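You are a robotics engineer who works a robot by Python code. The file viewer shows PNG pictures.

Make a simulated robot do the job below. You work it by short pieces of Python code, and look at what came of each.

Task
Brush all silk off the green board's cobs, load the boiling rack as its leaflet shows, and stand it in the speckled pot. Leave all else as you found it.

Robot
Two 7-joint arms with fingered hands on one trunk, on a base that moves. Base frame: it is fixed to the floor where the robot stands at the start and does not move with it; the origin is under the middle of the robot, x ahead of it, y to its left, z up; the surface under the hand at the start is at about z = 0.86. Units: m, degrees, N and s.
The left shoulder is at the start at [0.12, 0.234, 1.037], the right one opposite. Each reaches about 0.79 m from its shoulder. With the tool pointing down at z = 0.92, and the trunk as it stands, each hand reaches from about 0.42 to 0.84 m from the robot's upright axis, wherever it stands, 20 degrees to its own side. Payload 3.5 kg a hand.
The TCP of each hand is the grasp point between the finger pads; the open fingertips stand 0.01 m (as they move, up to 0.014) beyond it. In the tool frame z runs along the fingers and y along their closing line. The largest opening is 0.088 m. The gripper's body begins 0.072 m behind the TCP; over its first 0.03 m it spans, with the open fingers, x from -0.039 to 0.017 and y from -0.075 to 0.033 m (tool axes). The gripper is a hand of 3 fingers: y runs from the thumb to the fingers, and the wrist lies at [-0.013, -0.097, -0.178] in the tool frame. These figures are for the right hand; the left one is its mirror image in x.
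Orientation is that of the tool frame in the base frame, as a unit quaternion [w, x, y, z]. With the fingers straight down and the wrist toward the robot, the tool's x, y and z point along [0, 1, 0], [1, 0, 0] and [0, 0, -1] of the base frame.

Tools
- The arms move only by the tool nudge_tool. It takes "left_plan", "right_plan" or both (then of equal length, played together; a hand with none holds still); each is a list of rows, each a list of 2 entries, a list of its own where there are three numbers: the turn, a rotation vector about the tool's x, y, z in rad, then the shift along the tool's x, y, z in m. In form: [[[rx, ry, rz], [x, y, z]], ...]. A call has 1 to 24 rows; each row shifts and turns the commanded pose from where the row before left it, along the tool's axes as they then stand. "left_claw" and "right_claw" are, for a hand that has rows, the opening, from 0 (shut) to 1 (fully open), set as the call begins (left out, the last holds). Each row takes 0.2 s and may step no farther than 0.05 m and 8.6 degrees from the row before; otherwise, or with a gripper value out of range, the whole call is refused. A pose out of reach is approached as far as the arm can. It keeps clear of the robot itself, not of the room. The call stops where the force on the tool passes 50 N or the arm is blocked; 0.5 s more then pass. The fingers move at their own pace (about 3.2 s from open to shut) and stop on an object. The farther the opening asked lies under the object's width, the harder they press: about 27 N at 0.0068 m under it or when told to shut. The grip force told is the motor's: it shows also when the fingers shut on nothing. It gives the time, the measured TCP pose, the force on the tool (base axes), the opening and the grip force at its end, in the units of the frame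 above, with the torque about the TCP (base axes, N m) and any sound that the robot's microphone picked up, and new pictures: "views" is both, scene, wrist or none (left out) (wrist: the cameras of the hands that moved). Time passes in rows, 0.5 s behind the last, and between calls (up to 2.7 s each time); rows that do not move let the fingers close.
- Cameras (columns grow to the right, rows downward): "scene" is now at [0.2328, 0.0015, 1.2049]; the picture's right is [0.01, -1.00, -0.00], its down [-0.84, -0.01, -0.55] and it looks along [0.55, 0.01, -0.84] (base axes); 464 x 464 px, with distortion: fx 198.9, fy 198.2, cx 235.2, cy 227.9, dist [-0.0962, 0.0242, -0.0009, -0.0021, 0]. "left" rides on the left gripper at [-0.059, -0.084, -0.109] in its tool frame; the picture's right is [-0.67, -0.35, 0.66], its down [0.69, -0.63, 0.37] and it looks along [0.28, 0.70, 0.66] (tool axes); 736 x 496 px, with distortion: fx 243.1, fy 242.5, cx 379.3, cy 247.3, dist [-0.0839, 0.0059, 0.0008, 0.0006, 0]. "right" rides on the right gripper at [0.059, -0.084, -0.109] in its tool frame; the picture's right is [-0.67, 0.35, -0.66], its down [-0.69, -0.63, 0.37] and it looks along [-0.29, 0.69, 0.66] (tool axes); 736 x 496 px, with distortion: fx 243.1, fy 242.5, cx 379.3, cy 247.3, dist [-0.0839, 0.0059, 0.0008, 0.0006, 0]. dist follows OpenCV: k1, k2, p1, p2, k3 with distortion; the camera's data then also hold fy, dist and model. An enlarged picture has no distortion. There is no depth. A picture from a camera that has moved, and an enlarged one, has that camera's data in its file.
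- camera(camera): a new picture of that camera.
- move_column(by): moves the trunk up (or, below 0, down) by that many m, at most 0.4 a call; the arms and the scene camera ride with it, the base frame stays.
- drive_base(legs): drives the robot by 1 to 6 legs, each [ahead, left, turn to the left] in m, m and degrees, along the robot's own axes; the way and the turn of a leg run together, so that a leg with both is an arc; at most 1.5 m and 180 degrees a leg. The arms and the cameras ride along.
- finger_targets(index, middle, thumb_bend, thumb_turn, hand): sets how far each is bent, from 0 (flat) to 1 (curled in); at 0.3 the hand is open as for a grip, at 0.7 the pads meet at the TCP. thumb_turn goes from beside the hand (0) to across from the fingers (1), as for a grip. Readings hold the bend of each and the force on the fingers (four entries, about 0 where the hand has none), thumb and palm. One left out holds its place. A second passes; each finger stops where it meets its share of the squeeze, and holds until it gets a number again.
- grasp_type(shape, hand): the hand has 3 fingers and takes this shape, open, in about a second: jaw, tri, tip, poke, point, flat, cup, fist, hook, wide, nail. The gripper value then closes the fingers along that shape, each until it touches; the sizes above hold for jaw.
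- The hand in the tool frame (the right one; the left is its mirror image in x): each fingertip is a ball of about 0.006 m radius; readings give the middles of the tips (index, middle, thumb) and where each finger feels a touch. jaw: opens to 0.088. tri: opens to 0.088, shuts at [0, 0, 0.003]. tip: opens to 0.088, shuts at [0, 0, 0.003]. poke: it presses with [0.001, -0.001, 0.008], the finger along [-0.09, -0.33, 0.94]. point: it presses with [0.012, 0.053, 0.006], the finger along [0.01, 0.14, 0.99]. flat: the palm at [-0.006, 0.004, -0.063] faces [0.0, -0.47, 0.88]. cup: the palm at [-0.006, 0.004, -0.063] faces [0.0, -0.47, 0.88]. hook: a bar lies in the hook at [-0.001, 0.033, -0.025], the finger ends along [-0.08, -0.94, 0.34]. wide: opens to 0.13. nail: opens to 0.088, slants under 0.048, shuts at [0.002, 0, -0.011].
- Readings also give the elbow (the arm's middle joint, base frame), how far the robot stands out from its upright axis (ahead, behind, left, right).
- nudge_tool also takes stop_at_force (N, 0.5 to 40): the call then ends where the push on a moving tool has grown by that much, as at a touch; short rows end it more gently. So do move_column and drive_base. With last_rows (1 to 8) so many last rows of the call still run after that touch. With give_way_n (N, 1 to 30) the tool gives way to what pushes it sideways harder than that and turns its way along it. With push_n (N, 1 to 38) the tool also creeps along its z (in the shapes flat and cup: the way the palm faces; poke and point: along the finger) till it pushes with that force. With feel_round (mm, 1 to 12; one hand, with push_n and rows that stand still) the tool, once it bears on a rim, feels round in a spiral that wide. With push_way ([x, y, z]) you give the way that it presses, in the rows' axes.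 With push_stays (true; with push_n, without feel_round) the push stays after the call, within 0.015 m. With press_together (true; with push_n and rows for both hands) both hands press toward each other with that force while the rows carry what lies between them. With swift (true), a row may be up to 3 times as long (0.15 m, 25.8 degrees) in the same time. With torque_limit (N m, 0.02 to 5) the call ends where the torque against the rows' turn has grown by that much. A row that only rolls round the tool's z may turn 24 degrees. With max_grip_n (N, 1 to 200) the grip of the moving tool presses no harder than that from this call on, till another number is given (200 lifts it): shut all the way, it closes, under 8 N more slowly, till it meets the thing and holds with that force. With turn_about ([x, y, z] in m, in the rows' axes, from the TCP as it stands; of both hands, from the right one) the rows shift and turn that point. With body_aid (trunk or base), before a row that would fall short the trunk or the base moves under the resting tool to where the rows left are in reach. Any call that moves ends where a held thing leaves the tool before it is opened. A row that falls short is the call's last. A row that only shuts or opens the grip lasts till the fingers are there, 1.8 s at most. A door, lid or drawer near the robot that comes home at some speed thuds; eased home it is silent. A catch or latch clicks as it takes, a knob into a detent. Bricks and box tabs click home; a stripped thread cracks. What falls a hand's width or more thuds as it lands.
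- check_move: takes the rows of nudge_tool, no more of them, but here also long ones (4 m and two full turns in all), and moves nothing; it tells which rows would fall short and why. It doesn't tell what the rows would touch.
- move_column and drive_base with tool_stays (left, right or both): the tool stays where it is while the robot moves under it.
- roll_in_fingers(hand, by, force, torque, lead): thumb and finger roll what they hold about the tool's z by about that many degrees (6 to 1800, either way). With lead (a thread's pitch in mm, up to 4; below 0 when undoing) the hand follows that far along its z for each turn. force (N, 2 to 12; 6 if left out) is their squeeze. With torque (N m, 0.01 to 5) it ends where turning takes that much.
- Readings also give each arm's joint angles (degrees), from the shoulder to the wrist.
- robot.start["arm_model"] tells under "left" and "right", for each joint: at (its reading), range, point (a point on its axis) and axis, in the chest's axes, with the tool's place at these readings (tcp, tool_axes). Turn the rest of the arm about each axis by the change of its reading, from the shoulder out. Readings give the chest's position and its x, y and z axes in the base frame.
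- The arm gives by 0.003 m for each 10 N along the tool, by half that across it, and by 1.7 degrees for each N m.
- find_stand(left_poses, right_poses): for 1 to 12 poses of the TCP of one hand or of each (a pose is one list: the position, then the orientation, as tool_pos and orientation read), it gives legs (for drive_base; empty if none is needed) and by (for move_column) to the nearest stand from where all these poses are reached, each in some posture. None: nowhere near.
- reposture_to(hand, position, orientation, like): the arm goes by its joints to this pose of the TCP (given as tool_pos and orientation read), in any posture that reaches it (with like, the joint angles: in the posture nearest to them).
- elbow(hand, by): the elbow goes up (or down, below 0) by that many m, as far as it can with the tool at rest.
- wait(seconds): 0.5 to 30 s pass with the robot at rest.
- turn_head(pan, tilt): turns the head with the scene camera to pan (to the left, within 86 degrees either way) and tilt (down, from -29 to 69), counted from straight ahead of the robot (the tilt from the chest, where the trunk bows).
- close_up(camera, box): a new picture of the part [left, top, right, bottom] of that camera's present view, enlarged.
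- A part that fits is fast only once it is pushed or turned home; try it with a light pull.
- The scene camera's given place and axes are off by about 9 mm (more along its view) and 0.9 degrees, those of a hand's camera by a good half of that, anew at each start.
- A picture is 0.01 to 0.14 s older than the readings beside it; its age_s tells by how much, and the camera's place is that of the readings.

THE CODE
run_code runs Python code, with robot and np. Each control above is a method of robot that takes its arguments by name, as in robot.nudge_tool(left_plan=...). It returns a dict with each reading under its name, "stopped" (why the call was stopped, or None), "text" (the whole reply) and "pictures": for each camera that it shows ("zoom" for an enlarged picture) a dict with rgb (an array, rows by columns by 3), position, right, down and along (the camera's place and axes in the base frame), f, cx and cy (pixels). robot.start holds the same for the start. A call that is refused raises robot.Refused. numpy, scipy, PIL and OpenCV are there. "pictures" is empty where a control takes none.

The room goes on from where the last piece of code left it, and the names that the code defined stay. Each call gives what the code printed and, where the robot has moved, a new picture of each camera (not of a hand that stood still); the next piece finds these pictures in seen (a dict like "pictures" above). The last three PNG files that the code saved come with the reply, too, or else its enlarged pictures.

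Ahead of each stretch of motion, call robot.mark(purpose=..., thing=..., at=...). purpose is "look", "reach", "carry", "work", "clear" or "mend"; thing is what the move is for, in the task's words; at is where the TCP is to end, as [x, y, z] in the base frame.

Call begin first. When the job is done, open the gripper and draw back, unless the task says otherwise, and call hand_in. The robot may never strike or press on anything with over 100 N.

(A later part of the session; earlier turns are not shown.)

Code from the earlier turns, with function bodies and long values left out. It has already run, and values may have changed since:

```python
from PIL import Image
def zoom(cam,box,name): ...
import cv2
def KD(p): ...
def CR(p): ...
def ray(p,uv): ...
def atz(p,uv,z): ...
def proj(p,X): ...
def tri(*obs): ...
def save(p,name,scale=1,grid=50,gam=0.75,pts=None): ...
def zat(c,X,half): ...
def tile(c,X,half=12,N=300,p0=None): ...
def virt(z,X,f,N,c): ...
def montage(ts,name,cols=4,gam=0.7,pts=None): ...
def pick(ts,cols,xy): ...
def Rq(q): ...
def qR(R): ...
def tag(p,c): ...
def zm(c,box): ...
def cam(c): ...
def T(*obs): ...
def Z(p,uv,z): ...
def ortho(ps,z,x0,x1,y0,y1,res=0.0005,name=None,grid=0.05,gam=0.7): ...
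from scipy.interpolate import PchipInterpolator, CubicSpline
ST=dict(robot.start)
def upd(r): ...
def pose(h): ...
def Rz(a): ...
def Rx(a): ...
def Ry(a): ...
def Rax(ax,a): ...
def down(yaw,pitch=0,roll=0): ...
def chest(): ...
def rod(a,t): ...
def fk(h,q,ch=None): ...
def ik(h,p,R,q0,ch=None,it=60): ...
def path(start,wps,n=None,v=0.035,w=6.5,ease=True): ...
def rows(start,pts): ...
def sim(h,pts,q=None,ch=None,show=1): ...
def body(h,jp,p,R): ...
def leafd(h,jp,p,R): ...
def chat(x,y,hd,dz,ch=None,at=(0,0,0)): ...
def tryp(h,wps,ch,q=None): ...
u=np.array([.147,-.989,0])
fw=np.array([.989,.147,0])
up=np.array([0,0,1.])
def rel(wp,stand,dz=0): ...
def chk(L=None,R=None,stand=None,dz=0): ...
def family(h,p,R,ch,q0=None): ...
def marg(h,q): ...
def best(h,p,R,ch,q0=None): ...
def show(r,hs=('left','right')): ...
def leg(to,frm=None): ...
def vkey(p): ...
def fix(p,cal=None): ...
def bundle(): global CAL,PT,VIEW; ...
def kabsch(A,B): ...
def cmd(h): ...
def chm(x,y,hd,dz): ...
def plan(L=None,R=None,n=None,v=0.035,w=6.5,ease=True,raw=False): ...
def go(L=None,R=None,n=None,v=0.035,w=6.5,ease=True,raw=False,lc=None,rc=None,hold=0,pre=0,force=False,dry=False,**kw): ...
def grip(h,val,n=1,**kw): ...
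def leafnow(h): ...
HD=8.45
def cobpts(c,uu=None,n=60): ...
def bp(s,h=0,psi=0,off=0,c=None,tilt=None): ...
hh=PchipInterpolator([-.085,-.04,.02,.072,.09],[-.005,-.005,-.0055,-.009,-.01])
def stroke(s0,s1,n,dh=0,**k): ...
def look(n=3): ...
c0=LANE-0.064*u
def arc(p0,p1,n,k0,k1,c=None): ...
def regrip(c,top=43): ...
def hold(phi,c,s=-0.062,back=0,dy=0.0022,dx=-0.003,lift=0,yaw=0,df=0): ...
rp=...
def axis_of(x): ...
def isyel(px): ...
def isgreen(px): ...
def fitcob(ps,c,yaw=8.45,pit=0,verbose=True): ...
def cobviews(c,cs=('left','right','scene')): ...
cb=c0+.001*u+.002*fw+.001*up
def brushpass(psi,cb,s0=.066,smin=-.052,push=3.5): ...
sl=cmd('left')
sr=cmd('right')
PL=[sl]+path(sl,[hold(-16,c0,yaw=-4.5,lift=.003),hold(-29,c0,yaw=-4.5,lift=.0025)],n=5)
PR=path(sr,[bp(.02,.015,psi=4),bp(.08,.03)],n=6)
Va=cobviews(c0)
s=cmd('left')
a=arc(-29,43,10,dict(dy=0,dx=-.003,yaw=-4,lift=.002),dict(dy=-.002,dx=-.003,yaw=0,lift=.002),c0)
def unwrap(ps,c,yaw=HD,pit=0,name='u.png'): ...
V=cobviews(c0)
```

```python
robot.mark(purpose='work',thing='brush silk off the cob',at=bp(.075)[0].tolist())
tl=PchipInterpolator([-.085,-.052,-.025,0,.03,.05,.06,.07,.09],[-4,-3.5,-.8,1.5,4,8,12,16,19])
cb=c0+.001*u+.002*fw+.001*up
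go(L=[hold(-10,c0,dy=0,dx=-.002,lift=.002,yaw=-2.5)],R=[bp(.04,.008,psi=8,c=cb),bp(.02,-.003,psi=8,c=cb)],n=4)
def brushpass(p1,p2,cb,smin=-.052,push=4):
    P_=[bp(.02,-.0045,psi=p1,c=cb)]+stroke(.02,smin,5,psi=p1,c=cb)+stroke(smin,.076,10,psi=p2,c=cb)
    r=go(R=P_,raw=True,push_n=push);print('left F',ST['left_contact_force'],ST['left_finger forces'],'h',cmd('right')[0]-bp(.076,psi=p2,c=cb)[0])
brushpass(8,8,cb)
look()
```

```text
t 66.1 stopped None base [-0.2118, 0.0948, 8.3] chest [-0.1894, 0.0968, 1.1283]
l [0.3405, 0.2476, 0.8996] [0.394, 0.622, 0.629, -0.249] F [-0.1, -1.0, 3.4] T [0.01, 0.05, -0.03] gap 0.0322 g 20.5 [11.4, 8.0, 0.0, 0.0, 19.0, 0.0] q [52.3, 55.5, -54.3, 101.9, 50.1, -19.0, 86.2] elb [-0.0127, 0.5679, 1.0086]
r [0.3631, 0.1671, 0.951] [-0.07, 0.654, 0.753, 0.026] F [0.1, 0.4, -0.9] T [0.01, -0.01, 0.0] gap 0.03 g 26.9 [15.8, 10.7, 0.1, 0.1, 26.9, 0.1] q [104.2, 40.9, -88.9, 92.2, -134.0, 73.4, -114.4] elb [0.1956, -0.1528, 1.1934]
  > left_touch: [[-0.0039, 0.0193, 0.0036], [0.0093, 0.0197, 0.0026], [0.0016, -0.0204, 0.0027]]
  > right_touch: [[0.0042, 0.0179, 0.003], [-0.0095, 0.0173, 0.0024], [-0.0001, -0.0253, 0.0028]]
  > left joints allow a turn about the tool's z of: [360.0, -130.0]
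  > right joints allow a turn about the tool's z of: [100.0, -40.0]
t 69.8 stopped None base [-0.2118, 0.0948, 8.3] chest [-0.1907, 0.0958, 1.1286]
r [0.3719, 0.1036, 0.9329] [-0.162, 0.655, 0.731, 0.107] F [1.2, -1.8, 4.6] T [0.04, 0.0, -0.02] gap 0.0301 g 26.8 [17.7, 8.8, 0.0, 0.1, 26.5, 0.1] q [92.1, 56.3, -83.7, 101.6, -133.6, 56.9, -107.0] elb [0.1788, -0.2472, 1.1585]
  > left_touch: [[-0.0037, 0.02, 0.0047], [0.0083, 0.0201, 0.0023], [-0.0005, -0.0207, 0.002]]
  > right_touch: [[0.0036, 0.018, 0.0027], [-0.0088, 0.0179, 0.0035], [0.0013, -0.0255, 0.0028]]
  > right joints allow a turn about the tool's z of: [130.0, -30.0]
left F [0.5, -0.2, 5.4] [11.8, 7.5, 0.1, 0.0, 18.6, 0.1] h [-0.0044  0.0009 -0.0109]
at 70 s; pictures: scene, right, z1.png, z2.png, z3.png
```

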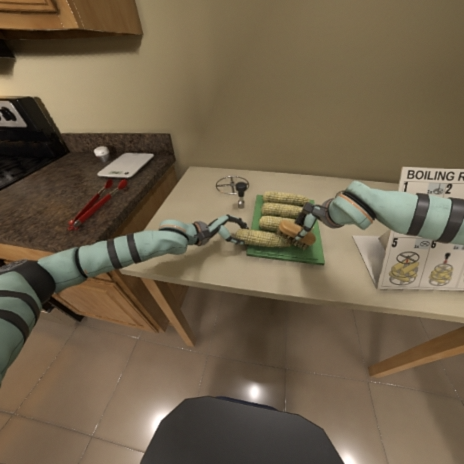

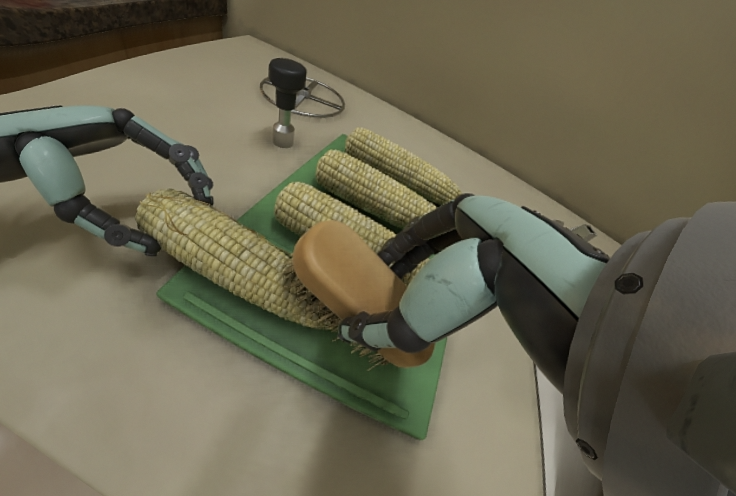

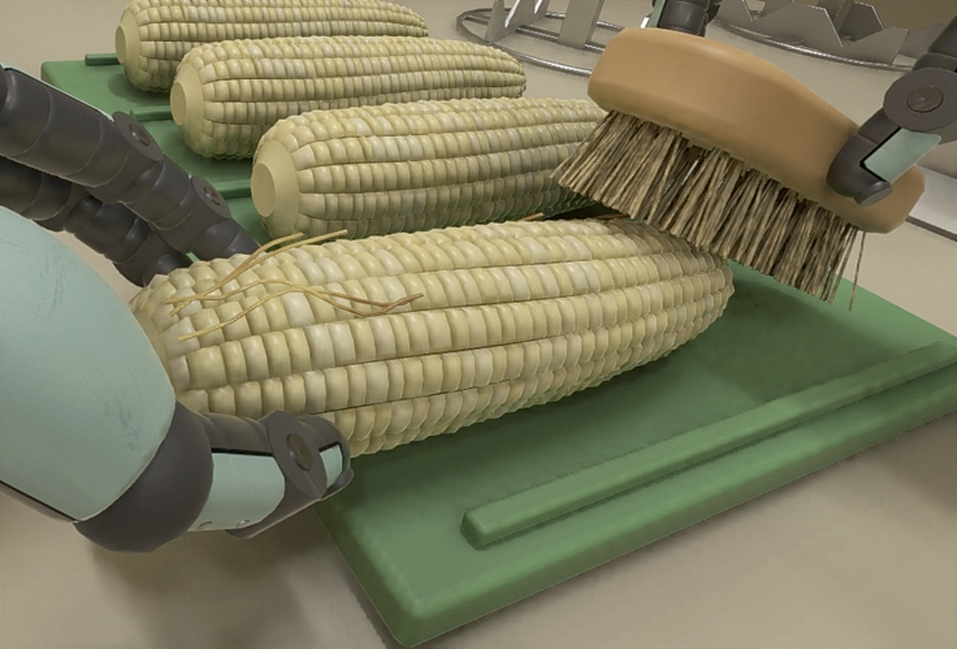

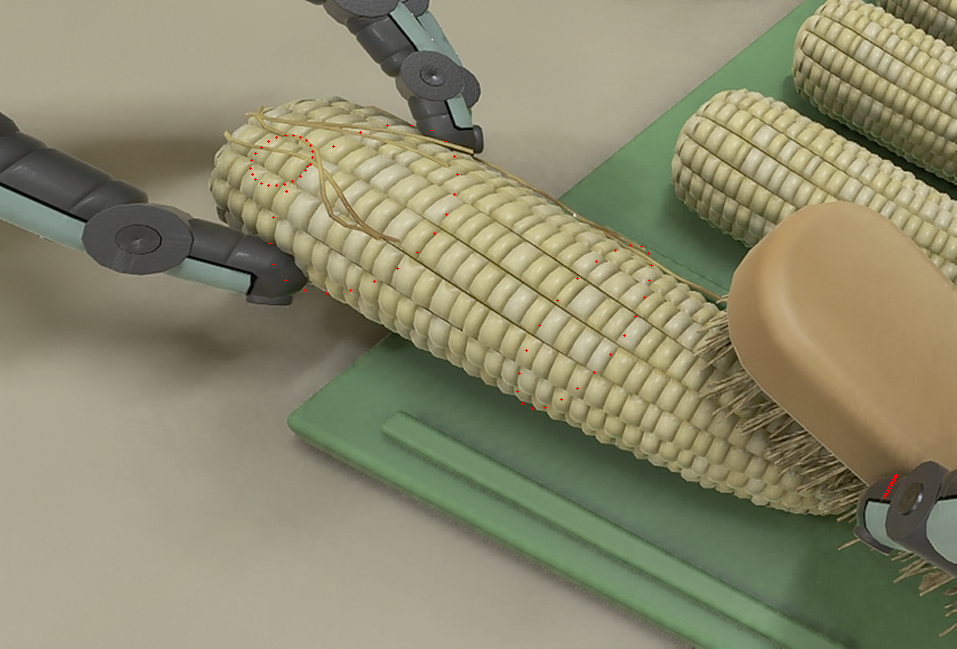

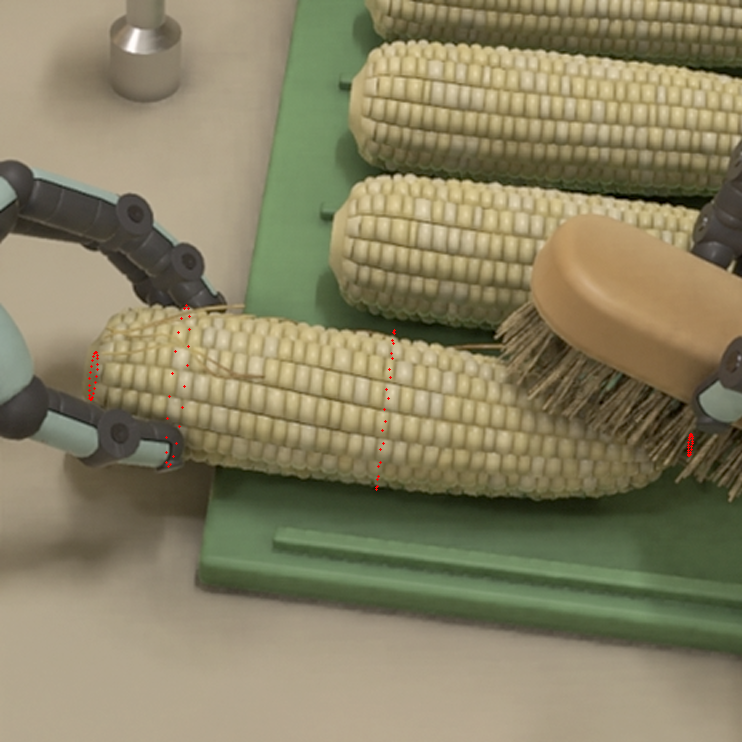

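```python
cb=c0-.001*u+.001*up
ss=.076+(-.056-.076)*np.cumsum([.6,1,1,1,1,1,1,.8,.5])/7.9
r=go(R=[bp(s,float(hh(s))-.0005,psi=p_,c=cb) for s,p_ in zip(ss,[5,1,-3,-7,-10,-10,-10,-10,-10])],raw=True,push_n=4,hold=1)
print('left F',ST['left_contact_force'],ST['left_finger forces'],ST['left_tool_pos'],'h',cmd('right')[0]-bp(-.056,psi=-10,c=cb)[0])
look()
```

```text
t 72.1 stopped None base [-0.2118, 0.0948, 8.3] chest [-0.1897, 0.0975, 1.1291]
r [0.3349, 0.2451, 0.9505] [0.079, 0.644, 0.753, 0.105] F [0.8, -2.4, 3.2] T [-0.04, -0.02, -0.03] gap 0.0302 g 26.8 [17.4, 10.0, 0.1, 0.0, 26.5, 0.0] q [110.6, 24.7, -96.0, 92.9, -158.4, 86.9, -99.0] elb [0.1917, -0.0631, 1.2029]
  > left_touch: [[-0.0034, 0.0201, 0.0044], [0.0091, 0.0204, 0.0033], [-0.0003, -0.0213, 0.0029]]
  > right_touch: [[0.0042, 0.0184, 0.0035], [-0.0089, 0.0176, 0.0034], [0.0, -0.0253, 0.0035]]
  > right joints allow a turn about the tool's z of: [80.0, -60.0]
left F [-0.8, 3.8, 1.6] [12.3, 7.2, 0.0, 0.0, 19.9, 0.7] [0.3386, 0.249, 0.8983] h [ 0.0004 -0.0002 -0.005 ]
at 72 s; pictures: scene, right, z1.png, z2.png, z3.png
```

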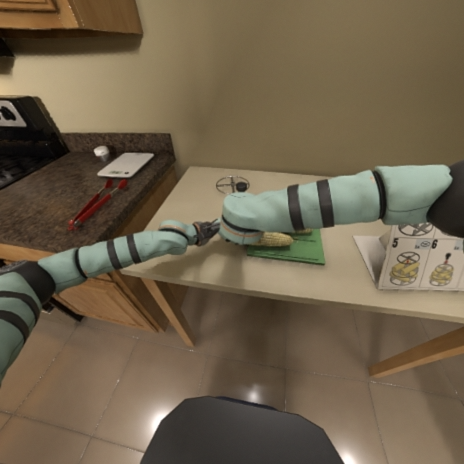

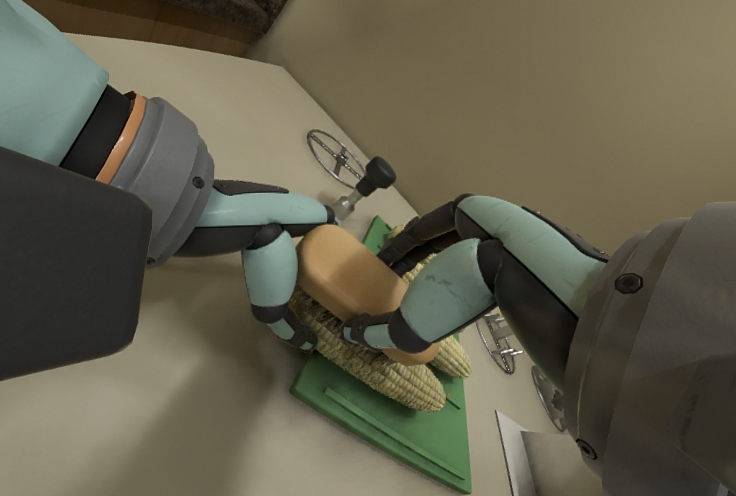

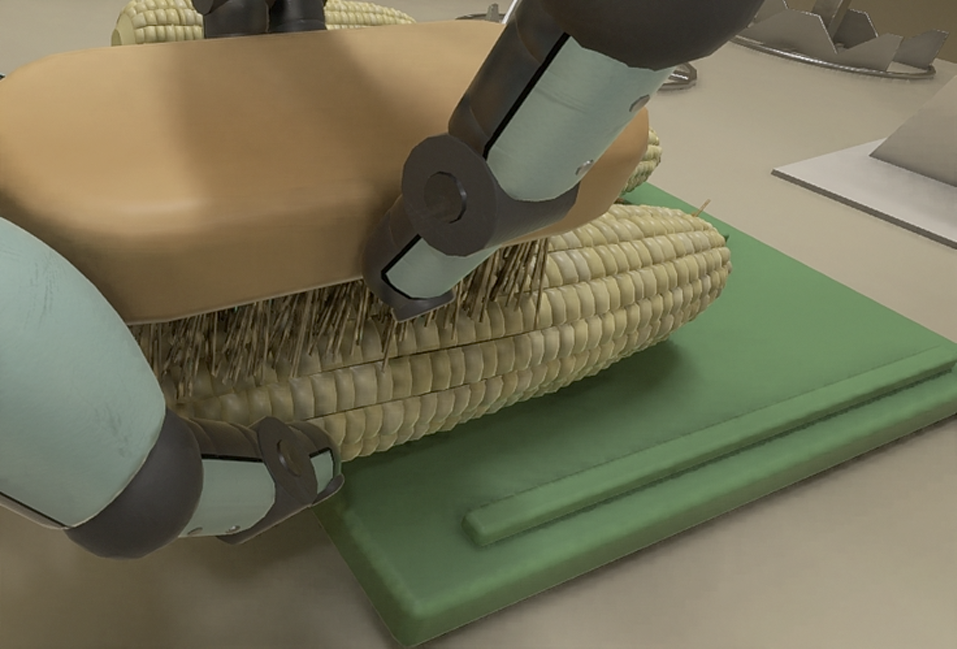

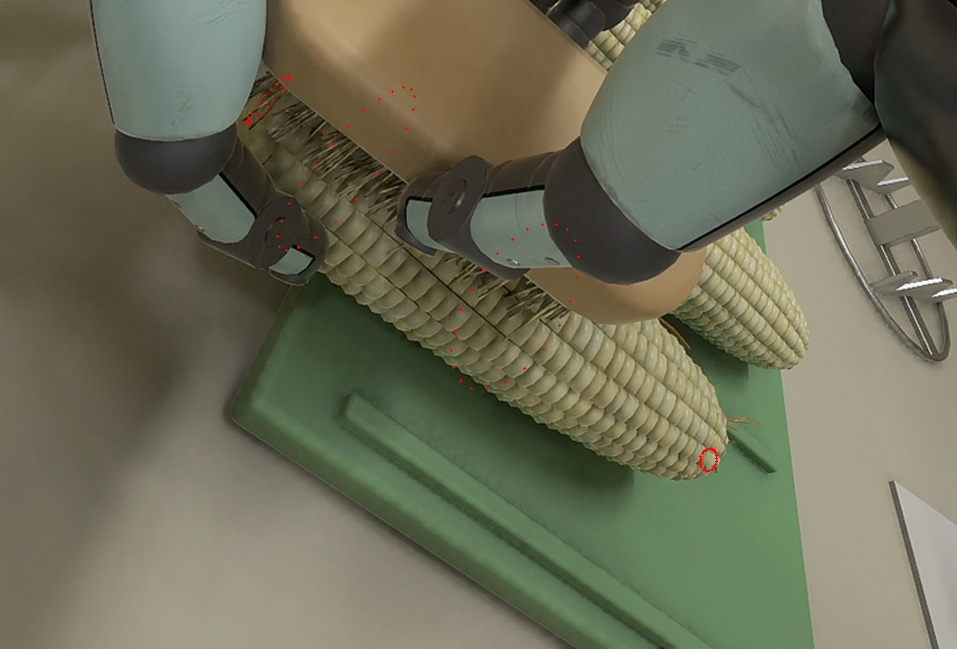

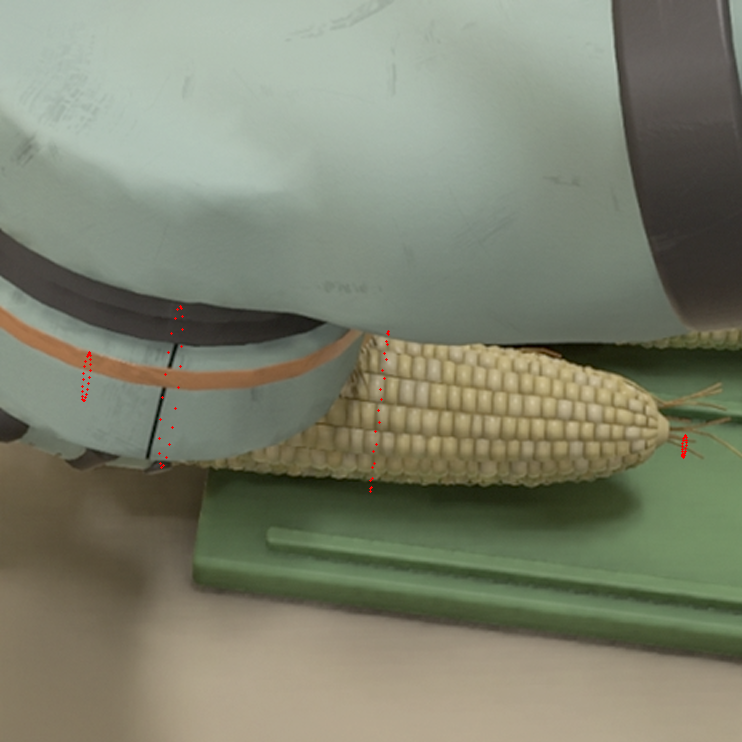

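```python
ss=-.056+(.072+.056)*np.cumsum([.5,.8,1,1,1,1,1,1,.6])/7.9
r=go(R=[bp(s,float(hh(s)),psi=p_,c=cb) for s,p_ in zip(ss,[-10,-8,-3,4,11,16,18,18,18])],raw=True,push_n=4)
print('left F',ST['left_contact_force'],ST['left_finger forces'],ST['left_tool_pos'],leafnow('right'))
look()
```

```text
t 74.4 stopped None base [-0.2118, 0.0948, 8.3] chest [-0.1909, 0.0963, 1.1277]
r [0.3785, 0.11, 0.9315] [-0.212, 0.663, 0.717, 0.038] F [1.6, 0.1, 4.0] T [0.08, 0.07, -0.03] gap 0.0301 g 26.7 [17.5, 11.0, 0.1, 0.0, 28.2, 0.0] q [91.9, 51.6, -79.8, 91.0, -119.5, 63.9, -122.4] elb [0.1891, -0.2239, 1.1512]
  > left_touch: [[-0.0048, 0.0184, 0.0039], [0.0089, 0.0212, 0.0037], [0.0022, -0.0191, 0.0034]]
  > right_touch: [[0.004, 0.018, 0.0029], [-0.0089, 0.0181, 0.0028], [-0.0015, -0.0257, 0.0025]]
  > right joints allow a turn about the tool's z of: [100.0, -30.0]
left F [0.7, -1.7, 3.9] [11.2, 8.3, 0.0, 0.0, 18.6, 0.0] [0.3411, 0.2475, 0.9003] 0.095
at 74 s; pictures: scene, right, z1.png, z2.png, z3.png
```

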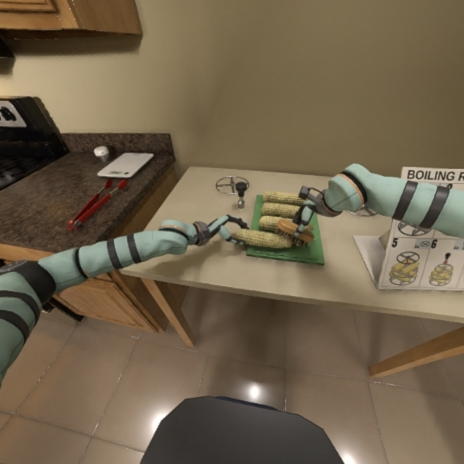

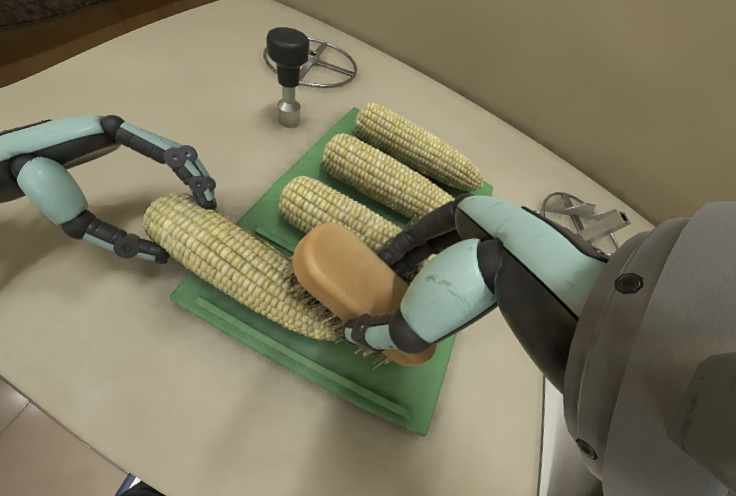

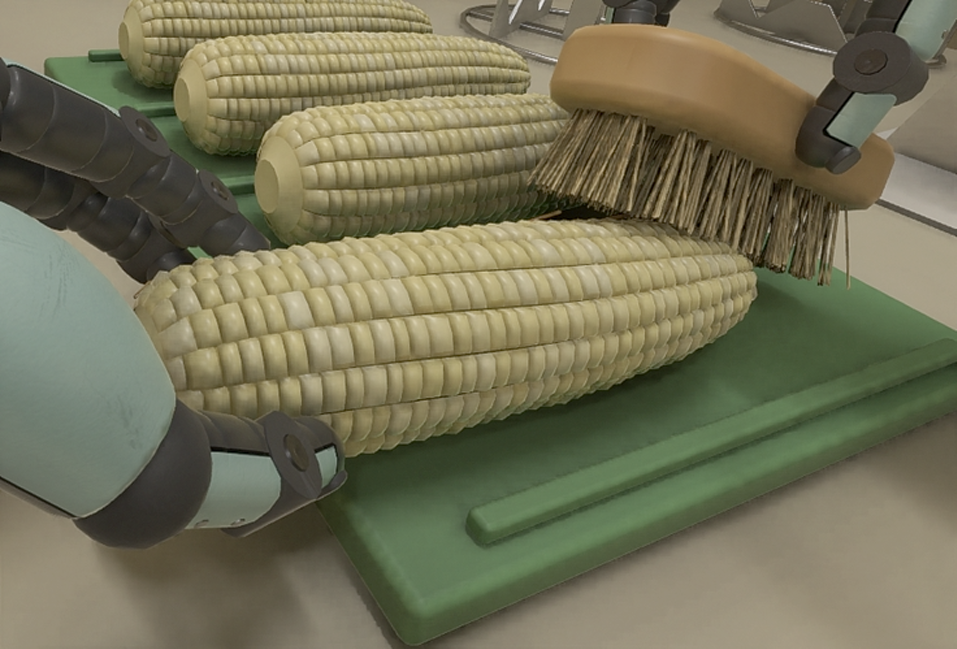

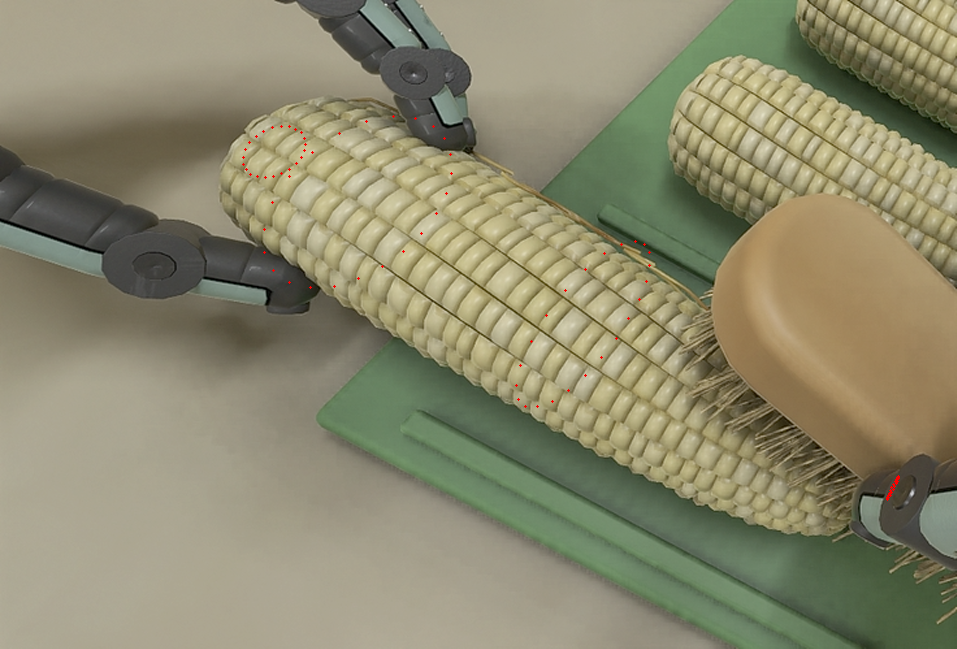

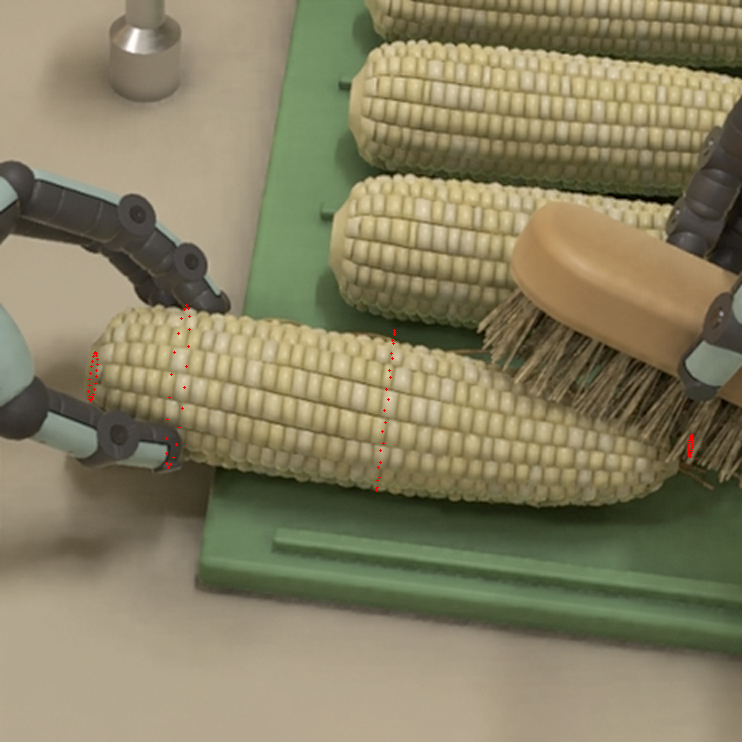

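```python
def turn1(yaw):
    robot.mark(purpose='work',thing='turn the silky cob',at=hold(-8,c0)[0].tolist())
    sl=cmd('left');sr=cmd('right')
    PL=[sl]+path(sl,[hold(-17,c0,dy=0,dx=-.002,yaw=yaw,lift=.004),hold(-29,c0,dy=0,dx=-.002,yaw=yaw,lift=.003)],n=4)
    PR=path(sr,[bp(.07,.03,psi=4)],n=5)
    go(L=PL,R=PR,raw=True)
    s=cmd('left');a=arc(-29,43,10,dict(dy=0,dx=-.002,yaw=yaw,lift=.003),dict(dy=-.002,dx=-.003,yaw=0,lift=.002),c0)
    go(L=[s,s,s]+a,raw=True,lc=0.56)
turn1(-1.5)
look()
```

```text
t 75.8 stopped None base [-0.2118, 0.0948, 8.3] chest [-0.1898, 0.0967, 1.1279]
l [0.3411, 0.2477, 0.898] [0.482, 0.657, 0.565, -0.132] F [-0.8, -0.3, -0.3] T [0.02, 0.01, 0.01] gap 0.0312 g 20.3 [10.4, 7.2, 0.0, 0.0, 19.0, 0.1] q [38.0, 46.2, -40.7, 101.3, 27.6, -10.1, 76.5] elb [-0.0491, 0.5427, 0.9445]
r [0.3715, 0.1095, 0.9736] [-0.132, 0.65, 0.738, 0.125] F [-0.2, 0.5, -1.0] T [-0.01, 0.0, 0.0] gap 0.0301 g 27.3 [17.1, 10.6, 0.0, 0.0, 27.7, 0.0] q [94.3, 57.1, -79.7, 104.4, -136.9, 63.2, -108.5] elb [0.1775, -0.2454, 1.1715]
  > left_touch: [[-0.0043, 0.0184, 0.0041], [0.0095, 0.0201, 0.0038], [0.0002, -0.0207, 0.0039]]
  > right_touch: [[0.004, 0.018, 0.0034], [-0.0097, 0.0194, 0.0022], [-0.0017, -0.0263, 0.0028]]
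  > left joints allow a turn about the tool's z of: [300.0, -100.0]
  > right joints allow a turn about the tool's z of: [140.0, -40.0]
t 79.6 stopped None base [-0.2118, 0.0948, 8.3] chest [-0.1887, 0.0961, 1.1282]
l [0.344, 0.2468, 0.8985] [0.111, 0.41, 0.736, -0.527] F [0.8, -0.8, 0.5] T [-0.01, -0.01, 0.03] gap 0.0492 g 0.0 [0.2, 0.1, 0.0, 0.0, 0.0, 0.1] q [77.0, 52.4, -71.8, 79.3, 130.5, -56.7, 80.5] elb [0.0625, 0.5337, 1.0877]
  > right_touch: [[0.0047, 0.0177, 0.0036], [-0.0094, 0.0173, 0.0033], [-0.0003, -0.0259, 0.003]]
  > left joints allow a turn about the tool's z of: [100.0, -70.0]
at 80 s; pictures: scene, right, left, z1.png, z2.png, z3.png
```

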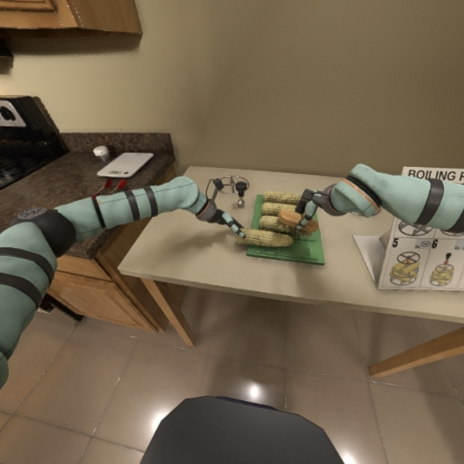

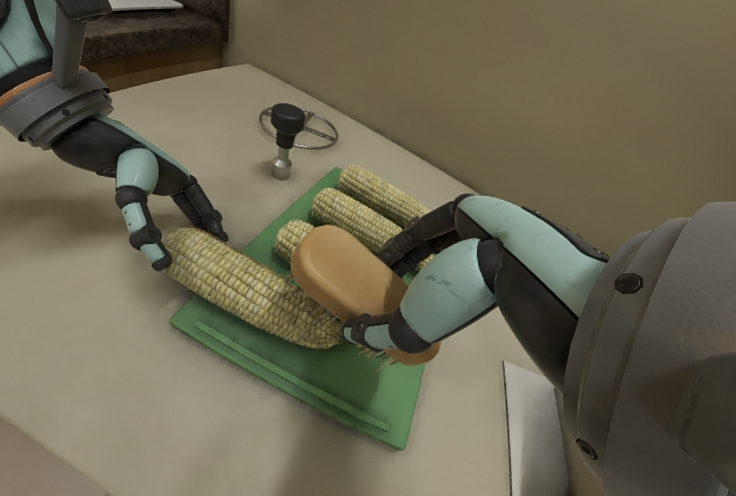

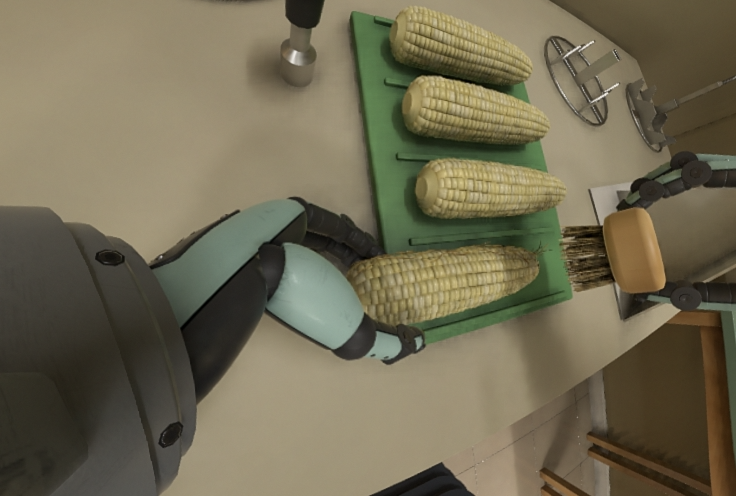

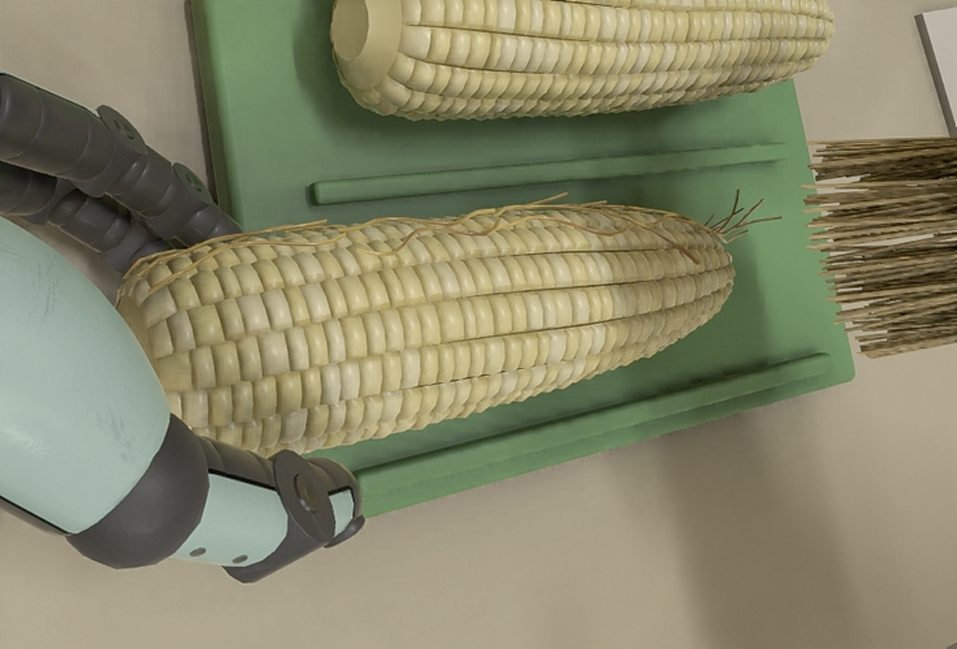

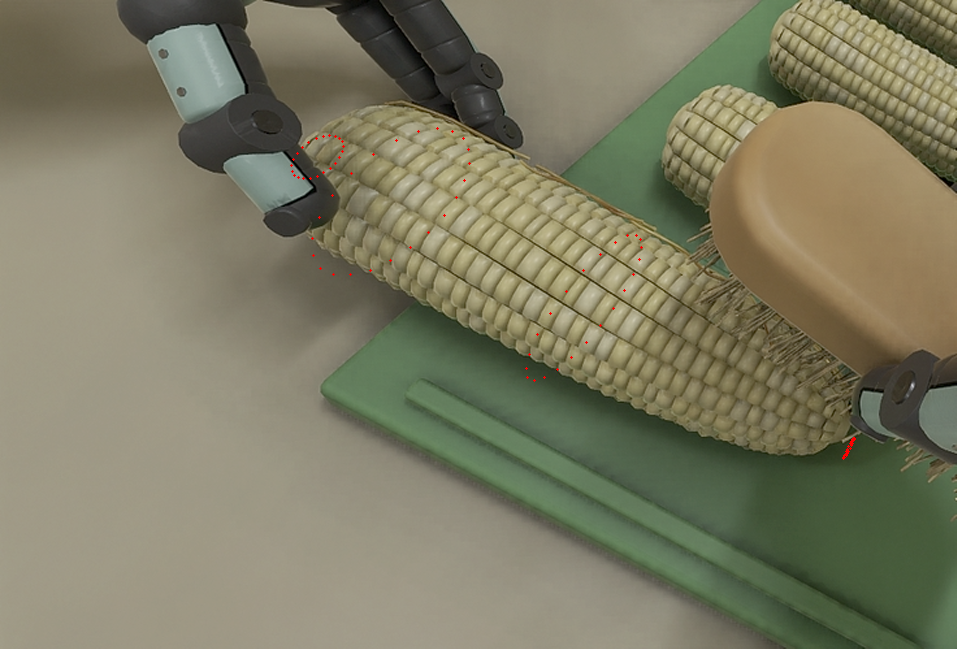

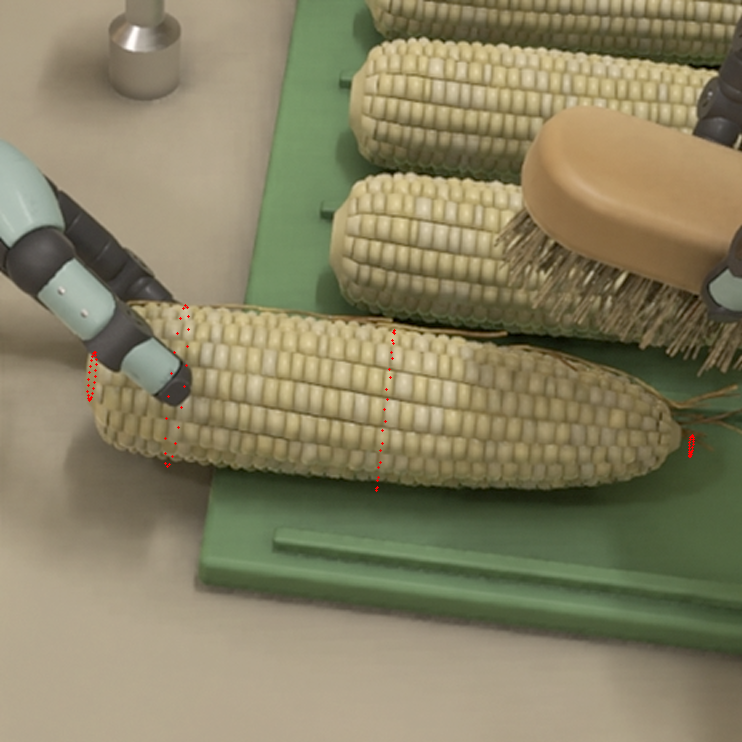

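```python
def turn2(end=-11):
    go(L=[hold(43,c0,dy=0,dx=-.002,lift=.002)],n=2,hold=5,lc=0.0)
    sr=cmd('right');cb=c0+.001*fw+.001*up
    go(L=arc(43,end,8,dict(dy=0,dx=-.002,lift=.004,yaw=0),dict(dy=0,dx=-.002,lift=.003,yaw=-1.5)),R=[sr]*4+path(sr,[bp(.06,.008,c=cb),bp(.05,-.002,c=cb)],n=4),raw=True)
    return cb
def brushpass(p1,p2,cb,smin=-.052,push=4):
    robot.mark(purpose='work',thing='brush silk off the cob',at=bp(.075)[0].tolist())
    P_=[bp(.05,-.006,psi=p1/2,c=cb)]+stroke(.05,smin,8,psi=p1,c=cb)+[bp(smin,float(hh(smin)),psi=p1,c=cb)]+stroke(smin,.075,10,psi=p2,c=cb)
    r=go(R=P_,raw=True,push_n=push);print('left F',ST['left_contact_force'],ST['left_finger forces'],'h',cmd('right')[0]-bp(.075,psi=p2,c=cb)[0])
cb=turn2(-11);Va=cobviews(c0)
brushpass(0,0,cb)
look();save(Va[0],'z3.png',1.3)
```

```text
t 81.1 stopped None base [-0.2118, 0.0948, 8.3] chest [-0.1888, 0.0963, 1.1282]
l [0.3445, 0.2476, 0.8979] [0.112, 0.412, 0.736, -0.525] F [0.3, -0.4, 0.0] T [0.01, -0.02, -0.01] gap 0.0315 g 19.5 [11.1, 7.0, 0.1, 0.0, 17.6, 0.1] q [76.9, 52.2, -71.8, 78.8, 130.4, -56.7, 80.2] elb [0.0594, 0.5312, 1.0898]
  > left_mean force: [0.2, 0.33, -0.01]
  > left_touch: [[-0.0039, 0.0192, 0.0045], [0.0096, 0.0197, 0.0029], [-0.0002, -0.0196, 0.0029]]
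  > right_mean force: [-0.04, -0.14, -0.71]
  > right_touch: [[0.0036, 0.0178, 0.0029], [-0.0088, 0.0181, 0.0033], [0.0005, -0.0257, 0.0037]]
  > left joints allow a turn about the tool's z of: [100.0, -70.0]
t 83.1 stopped None base [-0.2118, 0.0948, 8.2] chest [-0.1892, 0.0965, 1.1279]
l [0.3386, 0.2464, 0.9005] [0.4, 0.622, 0.629, -0.241] F [-1.9, -0.4, 3.9] T [-0.01, 0.06, -0.04] gap 0.0319 g 19.8 [10.5, 6.7, 0.0, 0.0, 19.9, 0.0] q [52.5, 55.9, -55.2, 102.7, 43.3, -18.5, 92.5] elb [-0.0107, 0.567, 1.012]
r [0.3655, 0.1324, 0.9494] [-0.056, 0.65, 0.751, 0.108] F [-0.5, -0.2, -0.5] T [0.01, 0.0, 0.0] gap 0.0302 g 27.5 [16.8, 10.4, 0.0, 0.0, 27.1, 0.0] q [97.3, 50.2, -85.4, 104.8, -149.1, 70.8, -104.4] elb [0.1901, -0.2079, 1.174]
  > left_touch: [[-0.0031, 0.0193, 0.0033], [0.0084, 0.0194, 0.0033], [-0.0019, -0.0208, 0.0033]]
  > right_touch: [[0.0043, 0.0181, 0.0035], [-0.0088, 0.017, 0.003], [-0.0002, -0.0262, 0.0035]]
  > left joints allow a turn about the tool's z of: [360.0, -130.0]
  > right joints allow a turn about the tool's z of: [140.0, -40.0]
t 87.6 stopped None base [-0.2118, 0.0948, 8.3] chest [-0.1915, 0.0965, 1.1273]
r [0.3673, 0.1028, 0.9341] [-0.116, 0.644, 0.74, 0.157] F [0.2, -1.5, 4.2] T [0.06, 0.02, 0.01] gap 0.0301 g 27.0 [17.1, 10.6, 0.1, 0.1, 27.9, 0.1] q [89.7, 57.8, -82.8, 107.8, -148.9, 58.3, -98.4] elb [0.1792, -0.2544, 1.1527]
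  > left_touch: [[-0.0045, 0.0185, 0.0046], [0.0091, 0.0197, 0.0025], [-0.0002, -0.0198, 0.0016]]
  > right_touch: [[0.0054, 0.019, 0.0025], [-0.0093, 0.0187, 0.0032], [0.0013, -0.0245, 0.0016]]
  > right joints allow a turn about the tool's z of: [330.0, -40.0]
left F [0.6, 0.2, 5.5] [11.6, 7.4, 0.0, 0.1, 19.1, 0.0] h [ 0.0008 -0.0006 -0.011 ]
at 88 s; pictures: scene, right, left, z1.png, z2.png, z3.png
```

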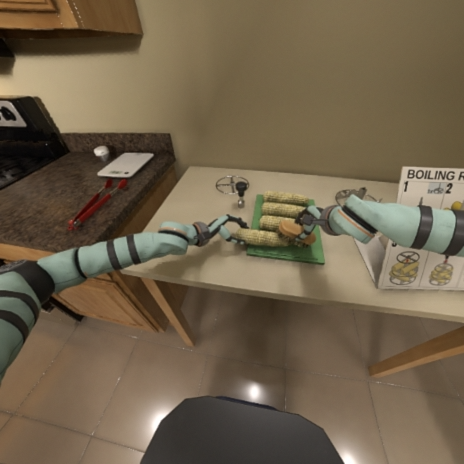

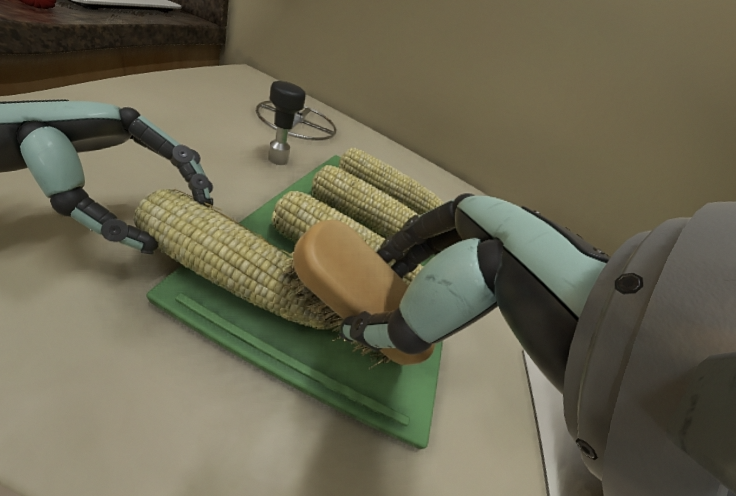

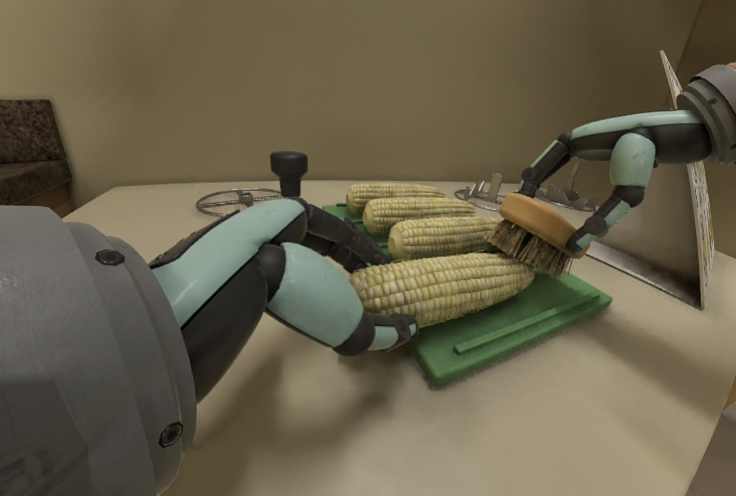

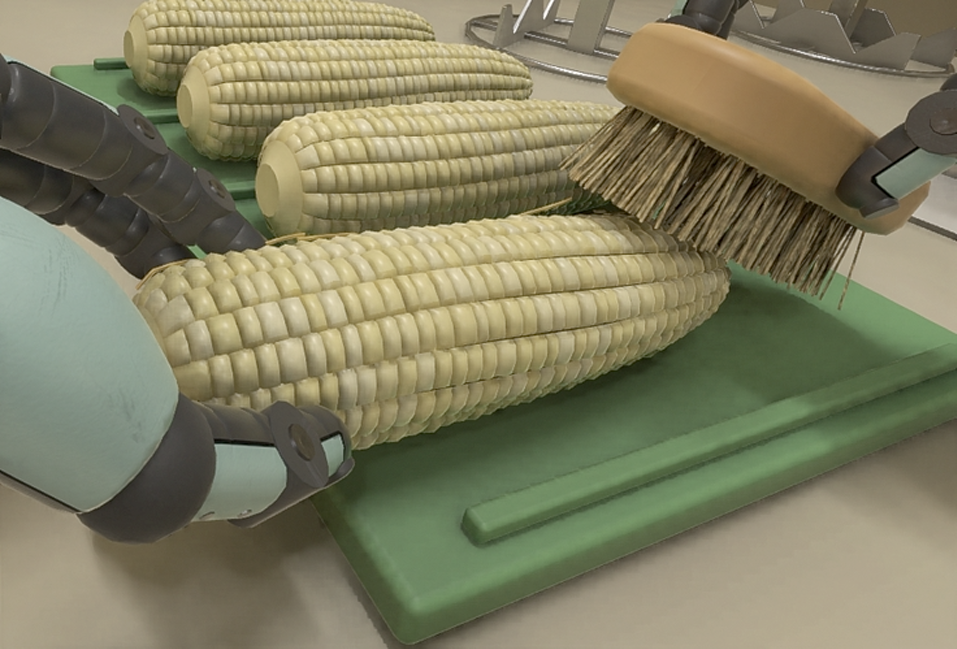

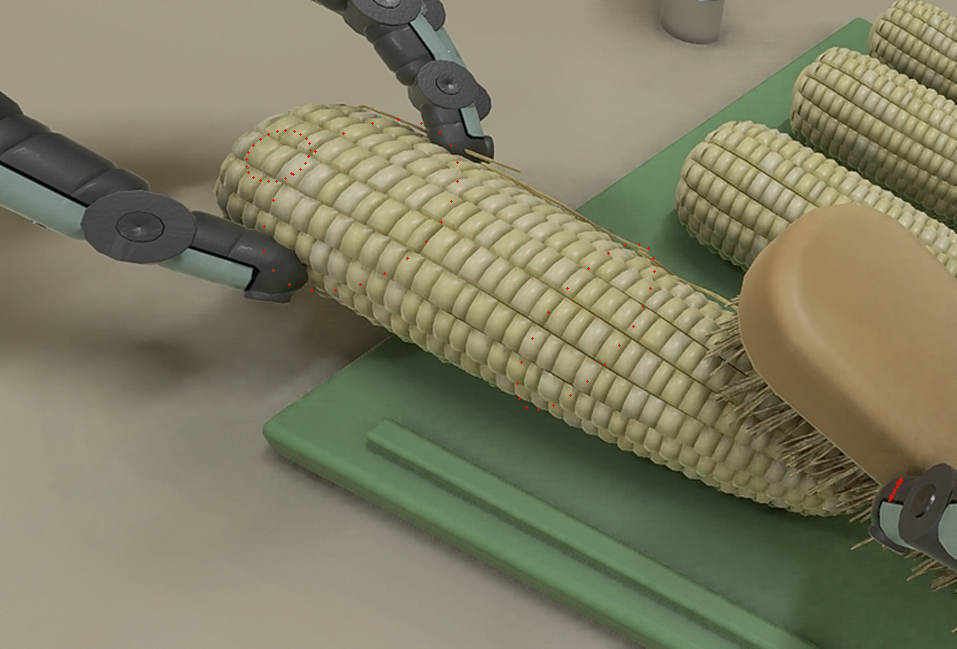

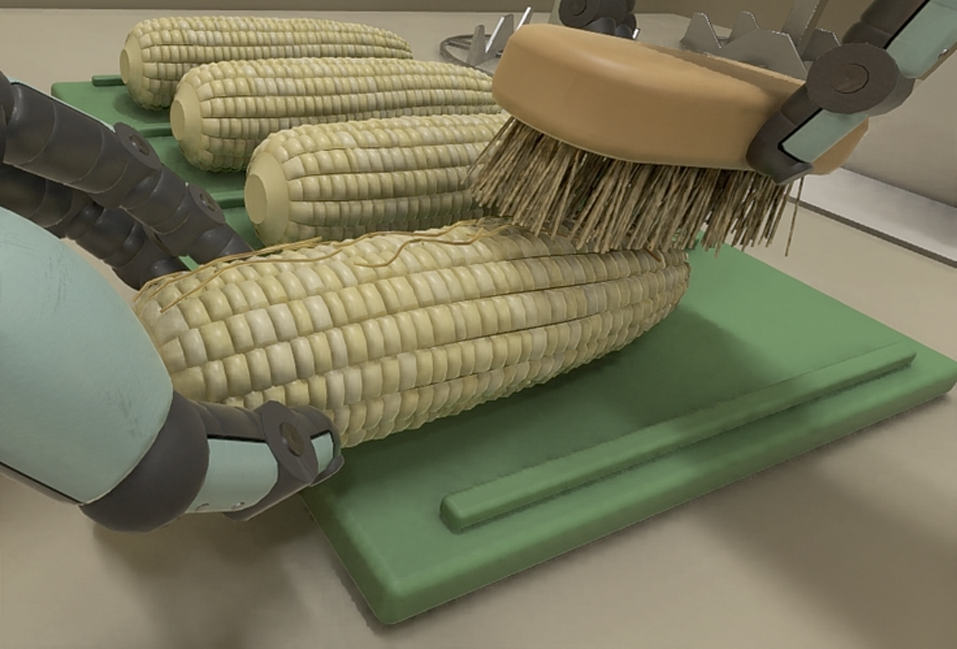

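```python
turn1(-1.5)
look()
```

```text
t 89.2 stopped None base [-0.2118, 0.0948, 8.3] chest [-0.1899, 0.0958, 1.1269]
l [0.3402, 0.2481, 0.8983] [0.482, 0.656, 0.566, -0.129] F [-1.9, -0.1, 1.9] T [0.03, 0.02, -0.05] gap 0.0318 g 19.4 [10.6, 7.8, 0.0, 0.1, 19.0, 0.0] q [38.4, 46.9, -41.4, 101.7, 22.3, -10.3, 82.6] elb [-0.0458, 0.5468, 0.9455]
r [0.3704, 0.1084, 0.9743] [-0.129, 0.651, 0.737, 0.127] F [0.9, 0.2, -1.6] T [0.0, 0.0, -0.01] gap 0.0296 g 27.0 [15.7, 11.9, 0.1, 0.0, 27.7, 0.0] q [96.2, 57.7, -82.2, 105.0, -136.5, 61.8, -106.5] elb [0.1794, -0.2442, 1.179]
  > left_touch: [[-0.0049, 0.0186, 0.0042], [0.0089, 0.0207, 0.0027], [0.0008, -0.0197, 0.0019]]
  > right_touch: [[0.0051, 0.019, 0.0028], [-0.0101, 0.0187, 0.0035], [-0.0018, -0.0254, 0.0012]]
  > left joints allow a turn about the tool's z of: [300.0, -100.0]
  > right joints allow a turn about the tool's z of: [140.0, -40.0]
t 93.1 stopped None base [-0.2118, 0.0948, 8.3] chest [-0.1892, 0.0963, 1.1277]
l [0.3419, 0.2466, 0.8978] [0.112, 0.41, 0.736, -0.527] F [0.6, 0.3, 0.0] T [-0.03, 0.03, -0.04] gap 0.049 g 0.1 [0.2, 0.1, 0.0, 0.0, 0.1, 0.1] q [80.7, 53.4, -78.5, 79.7, 134.6, -52.4, 77.1] elb [0.0643, 0.5304, 1.1052]
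  > right_touch: [[0.0059, 0.019, 0.0029], [-0.0092, 0.0185, 0.003], [0.0003, -0.0252, 0.0033]]
  > left joints allow a turn about the tool's z of: [100.0, -70.0]
at 93 s; pictures: scene, right, left, z1.png, z2.png, z3.png
```

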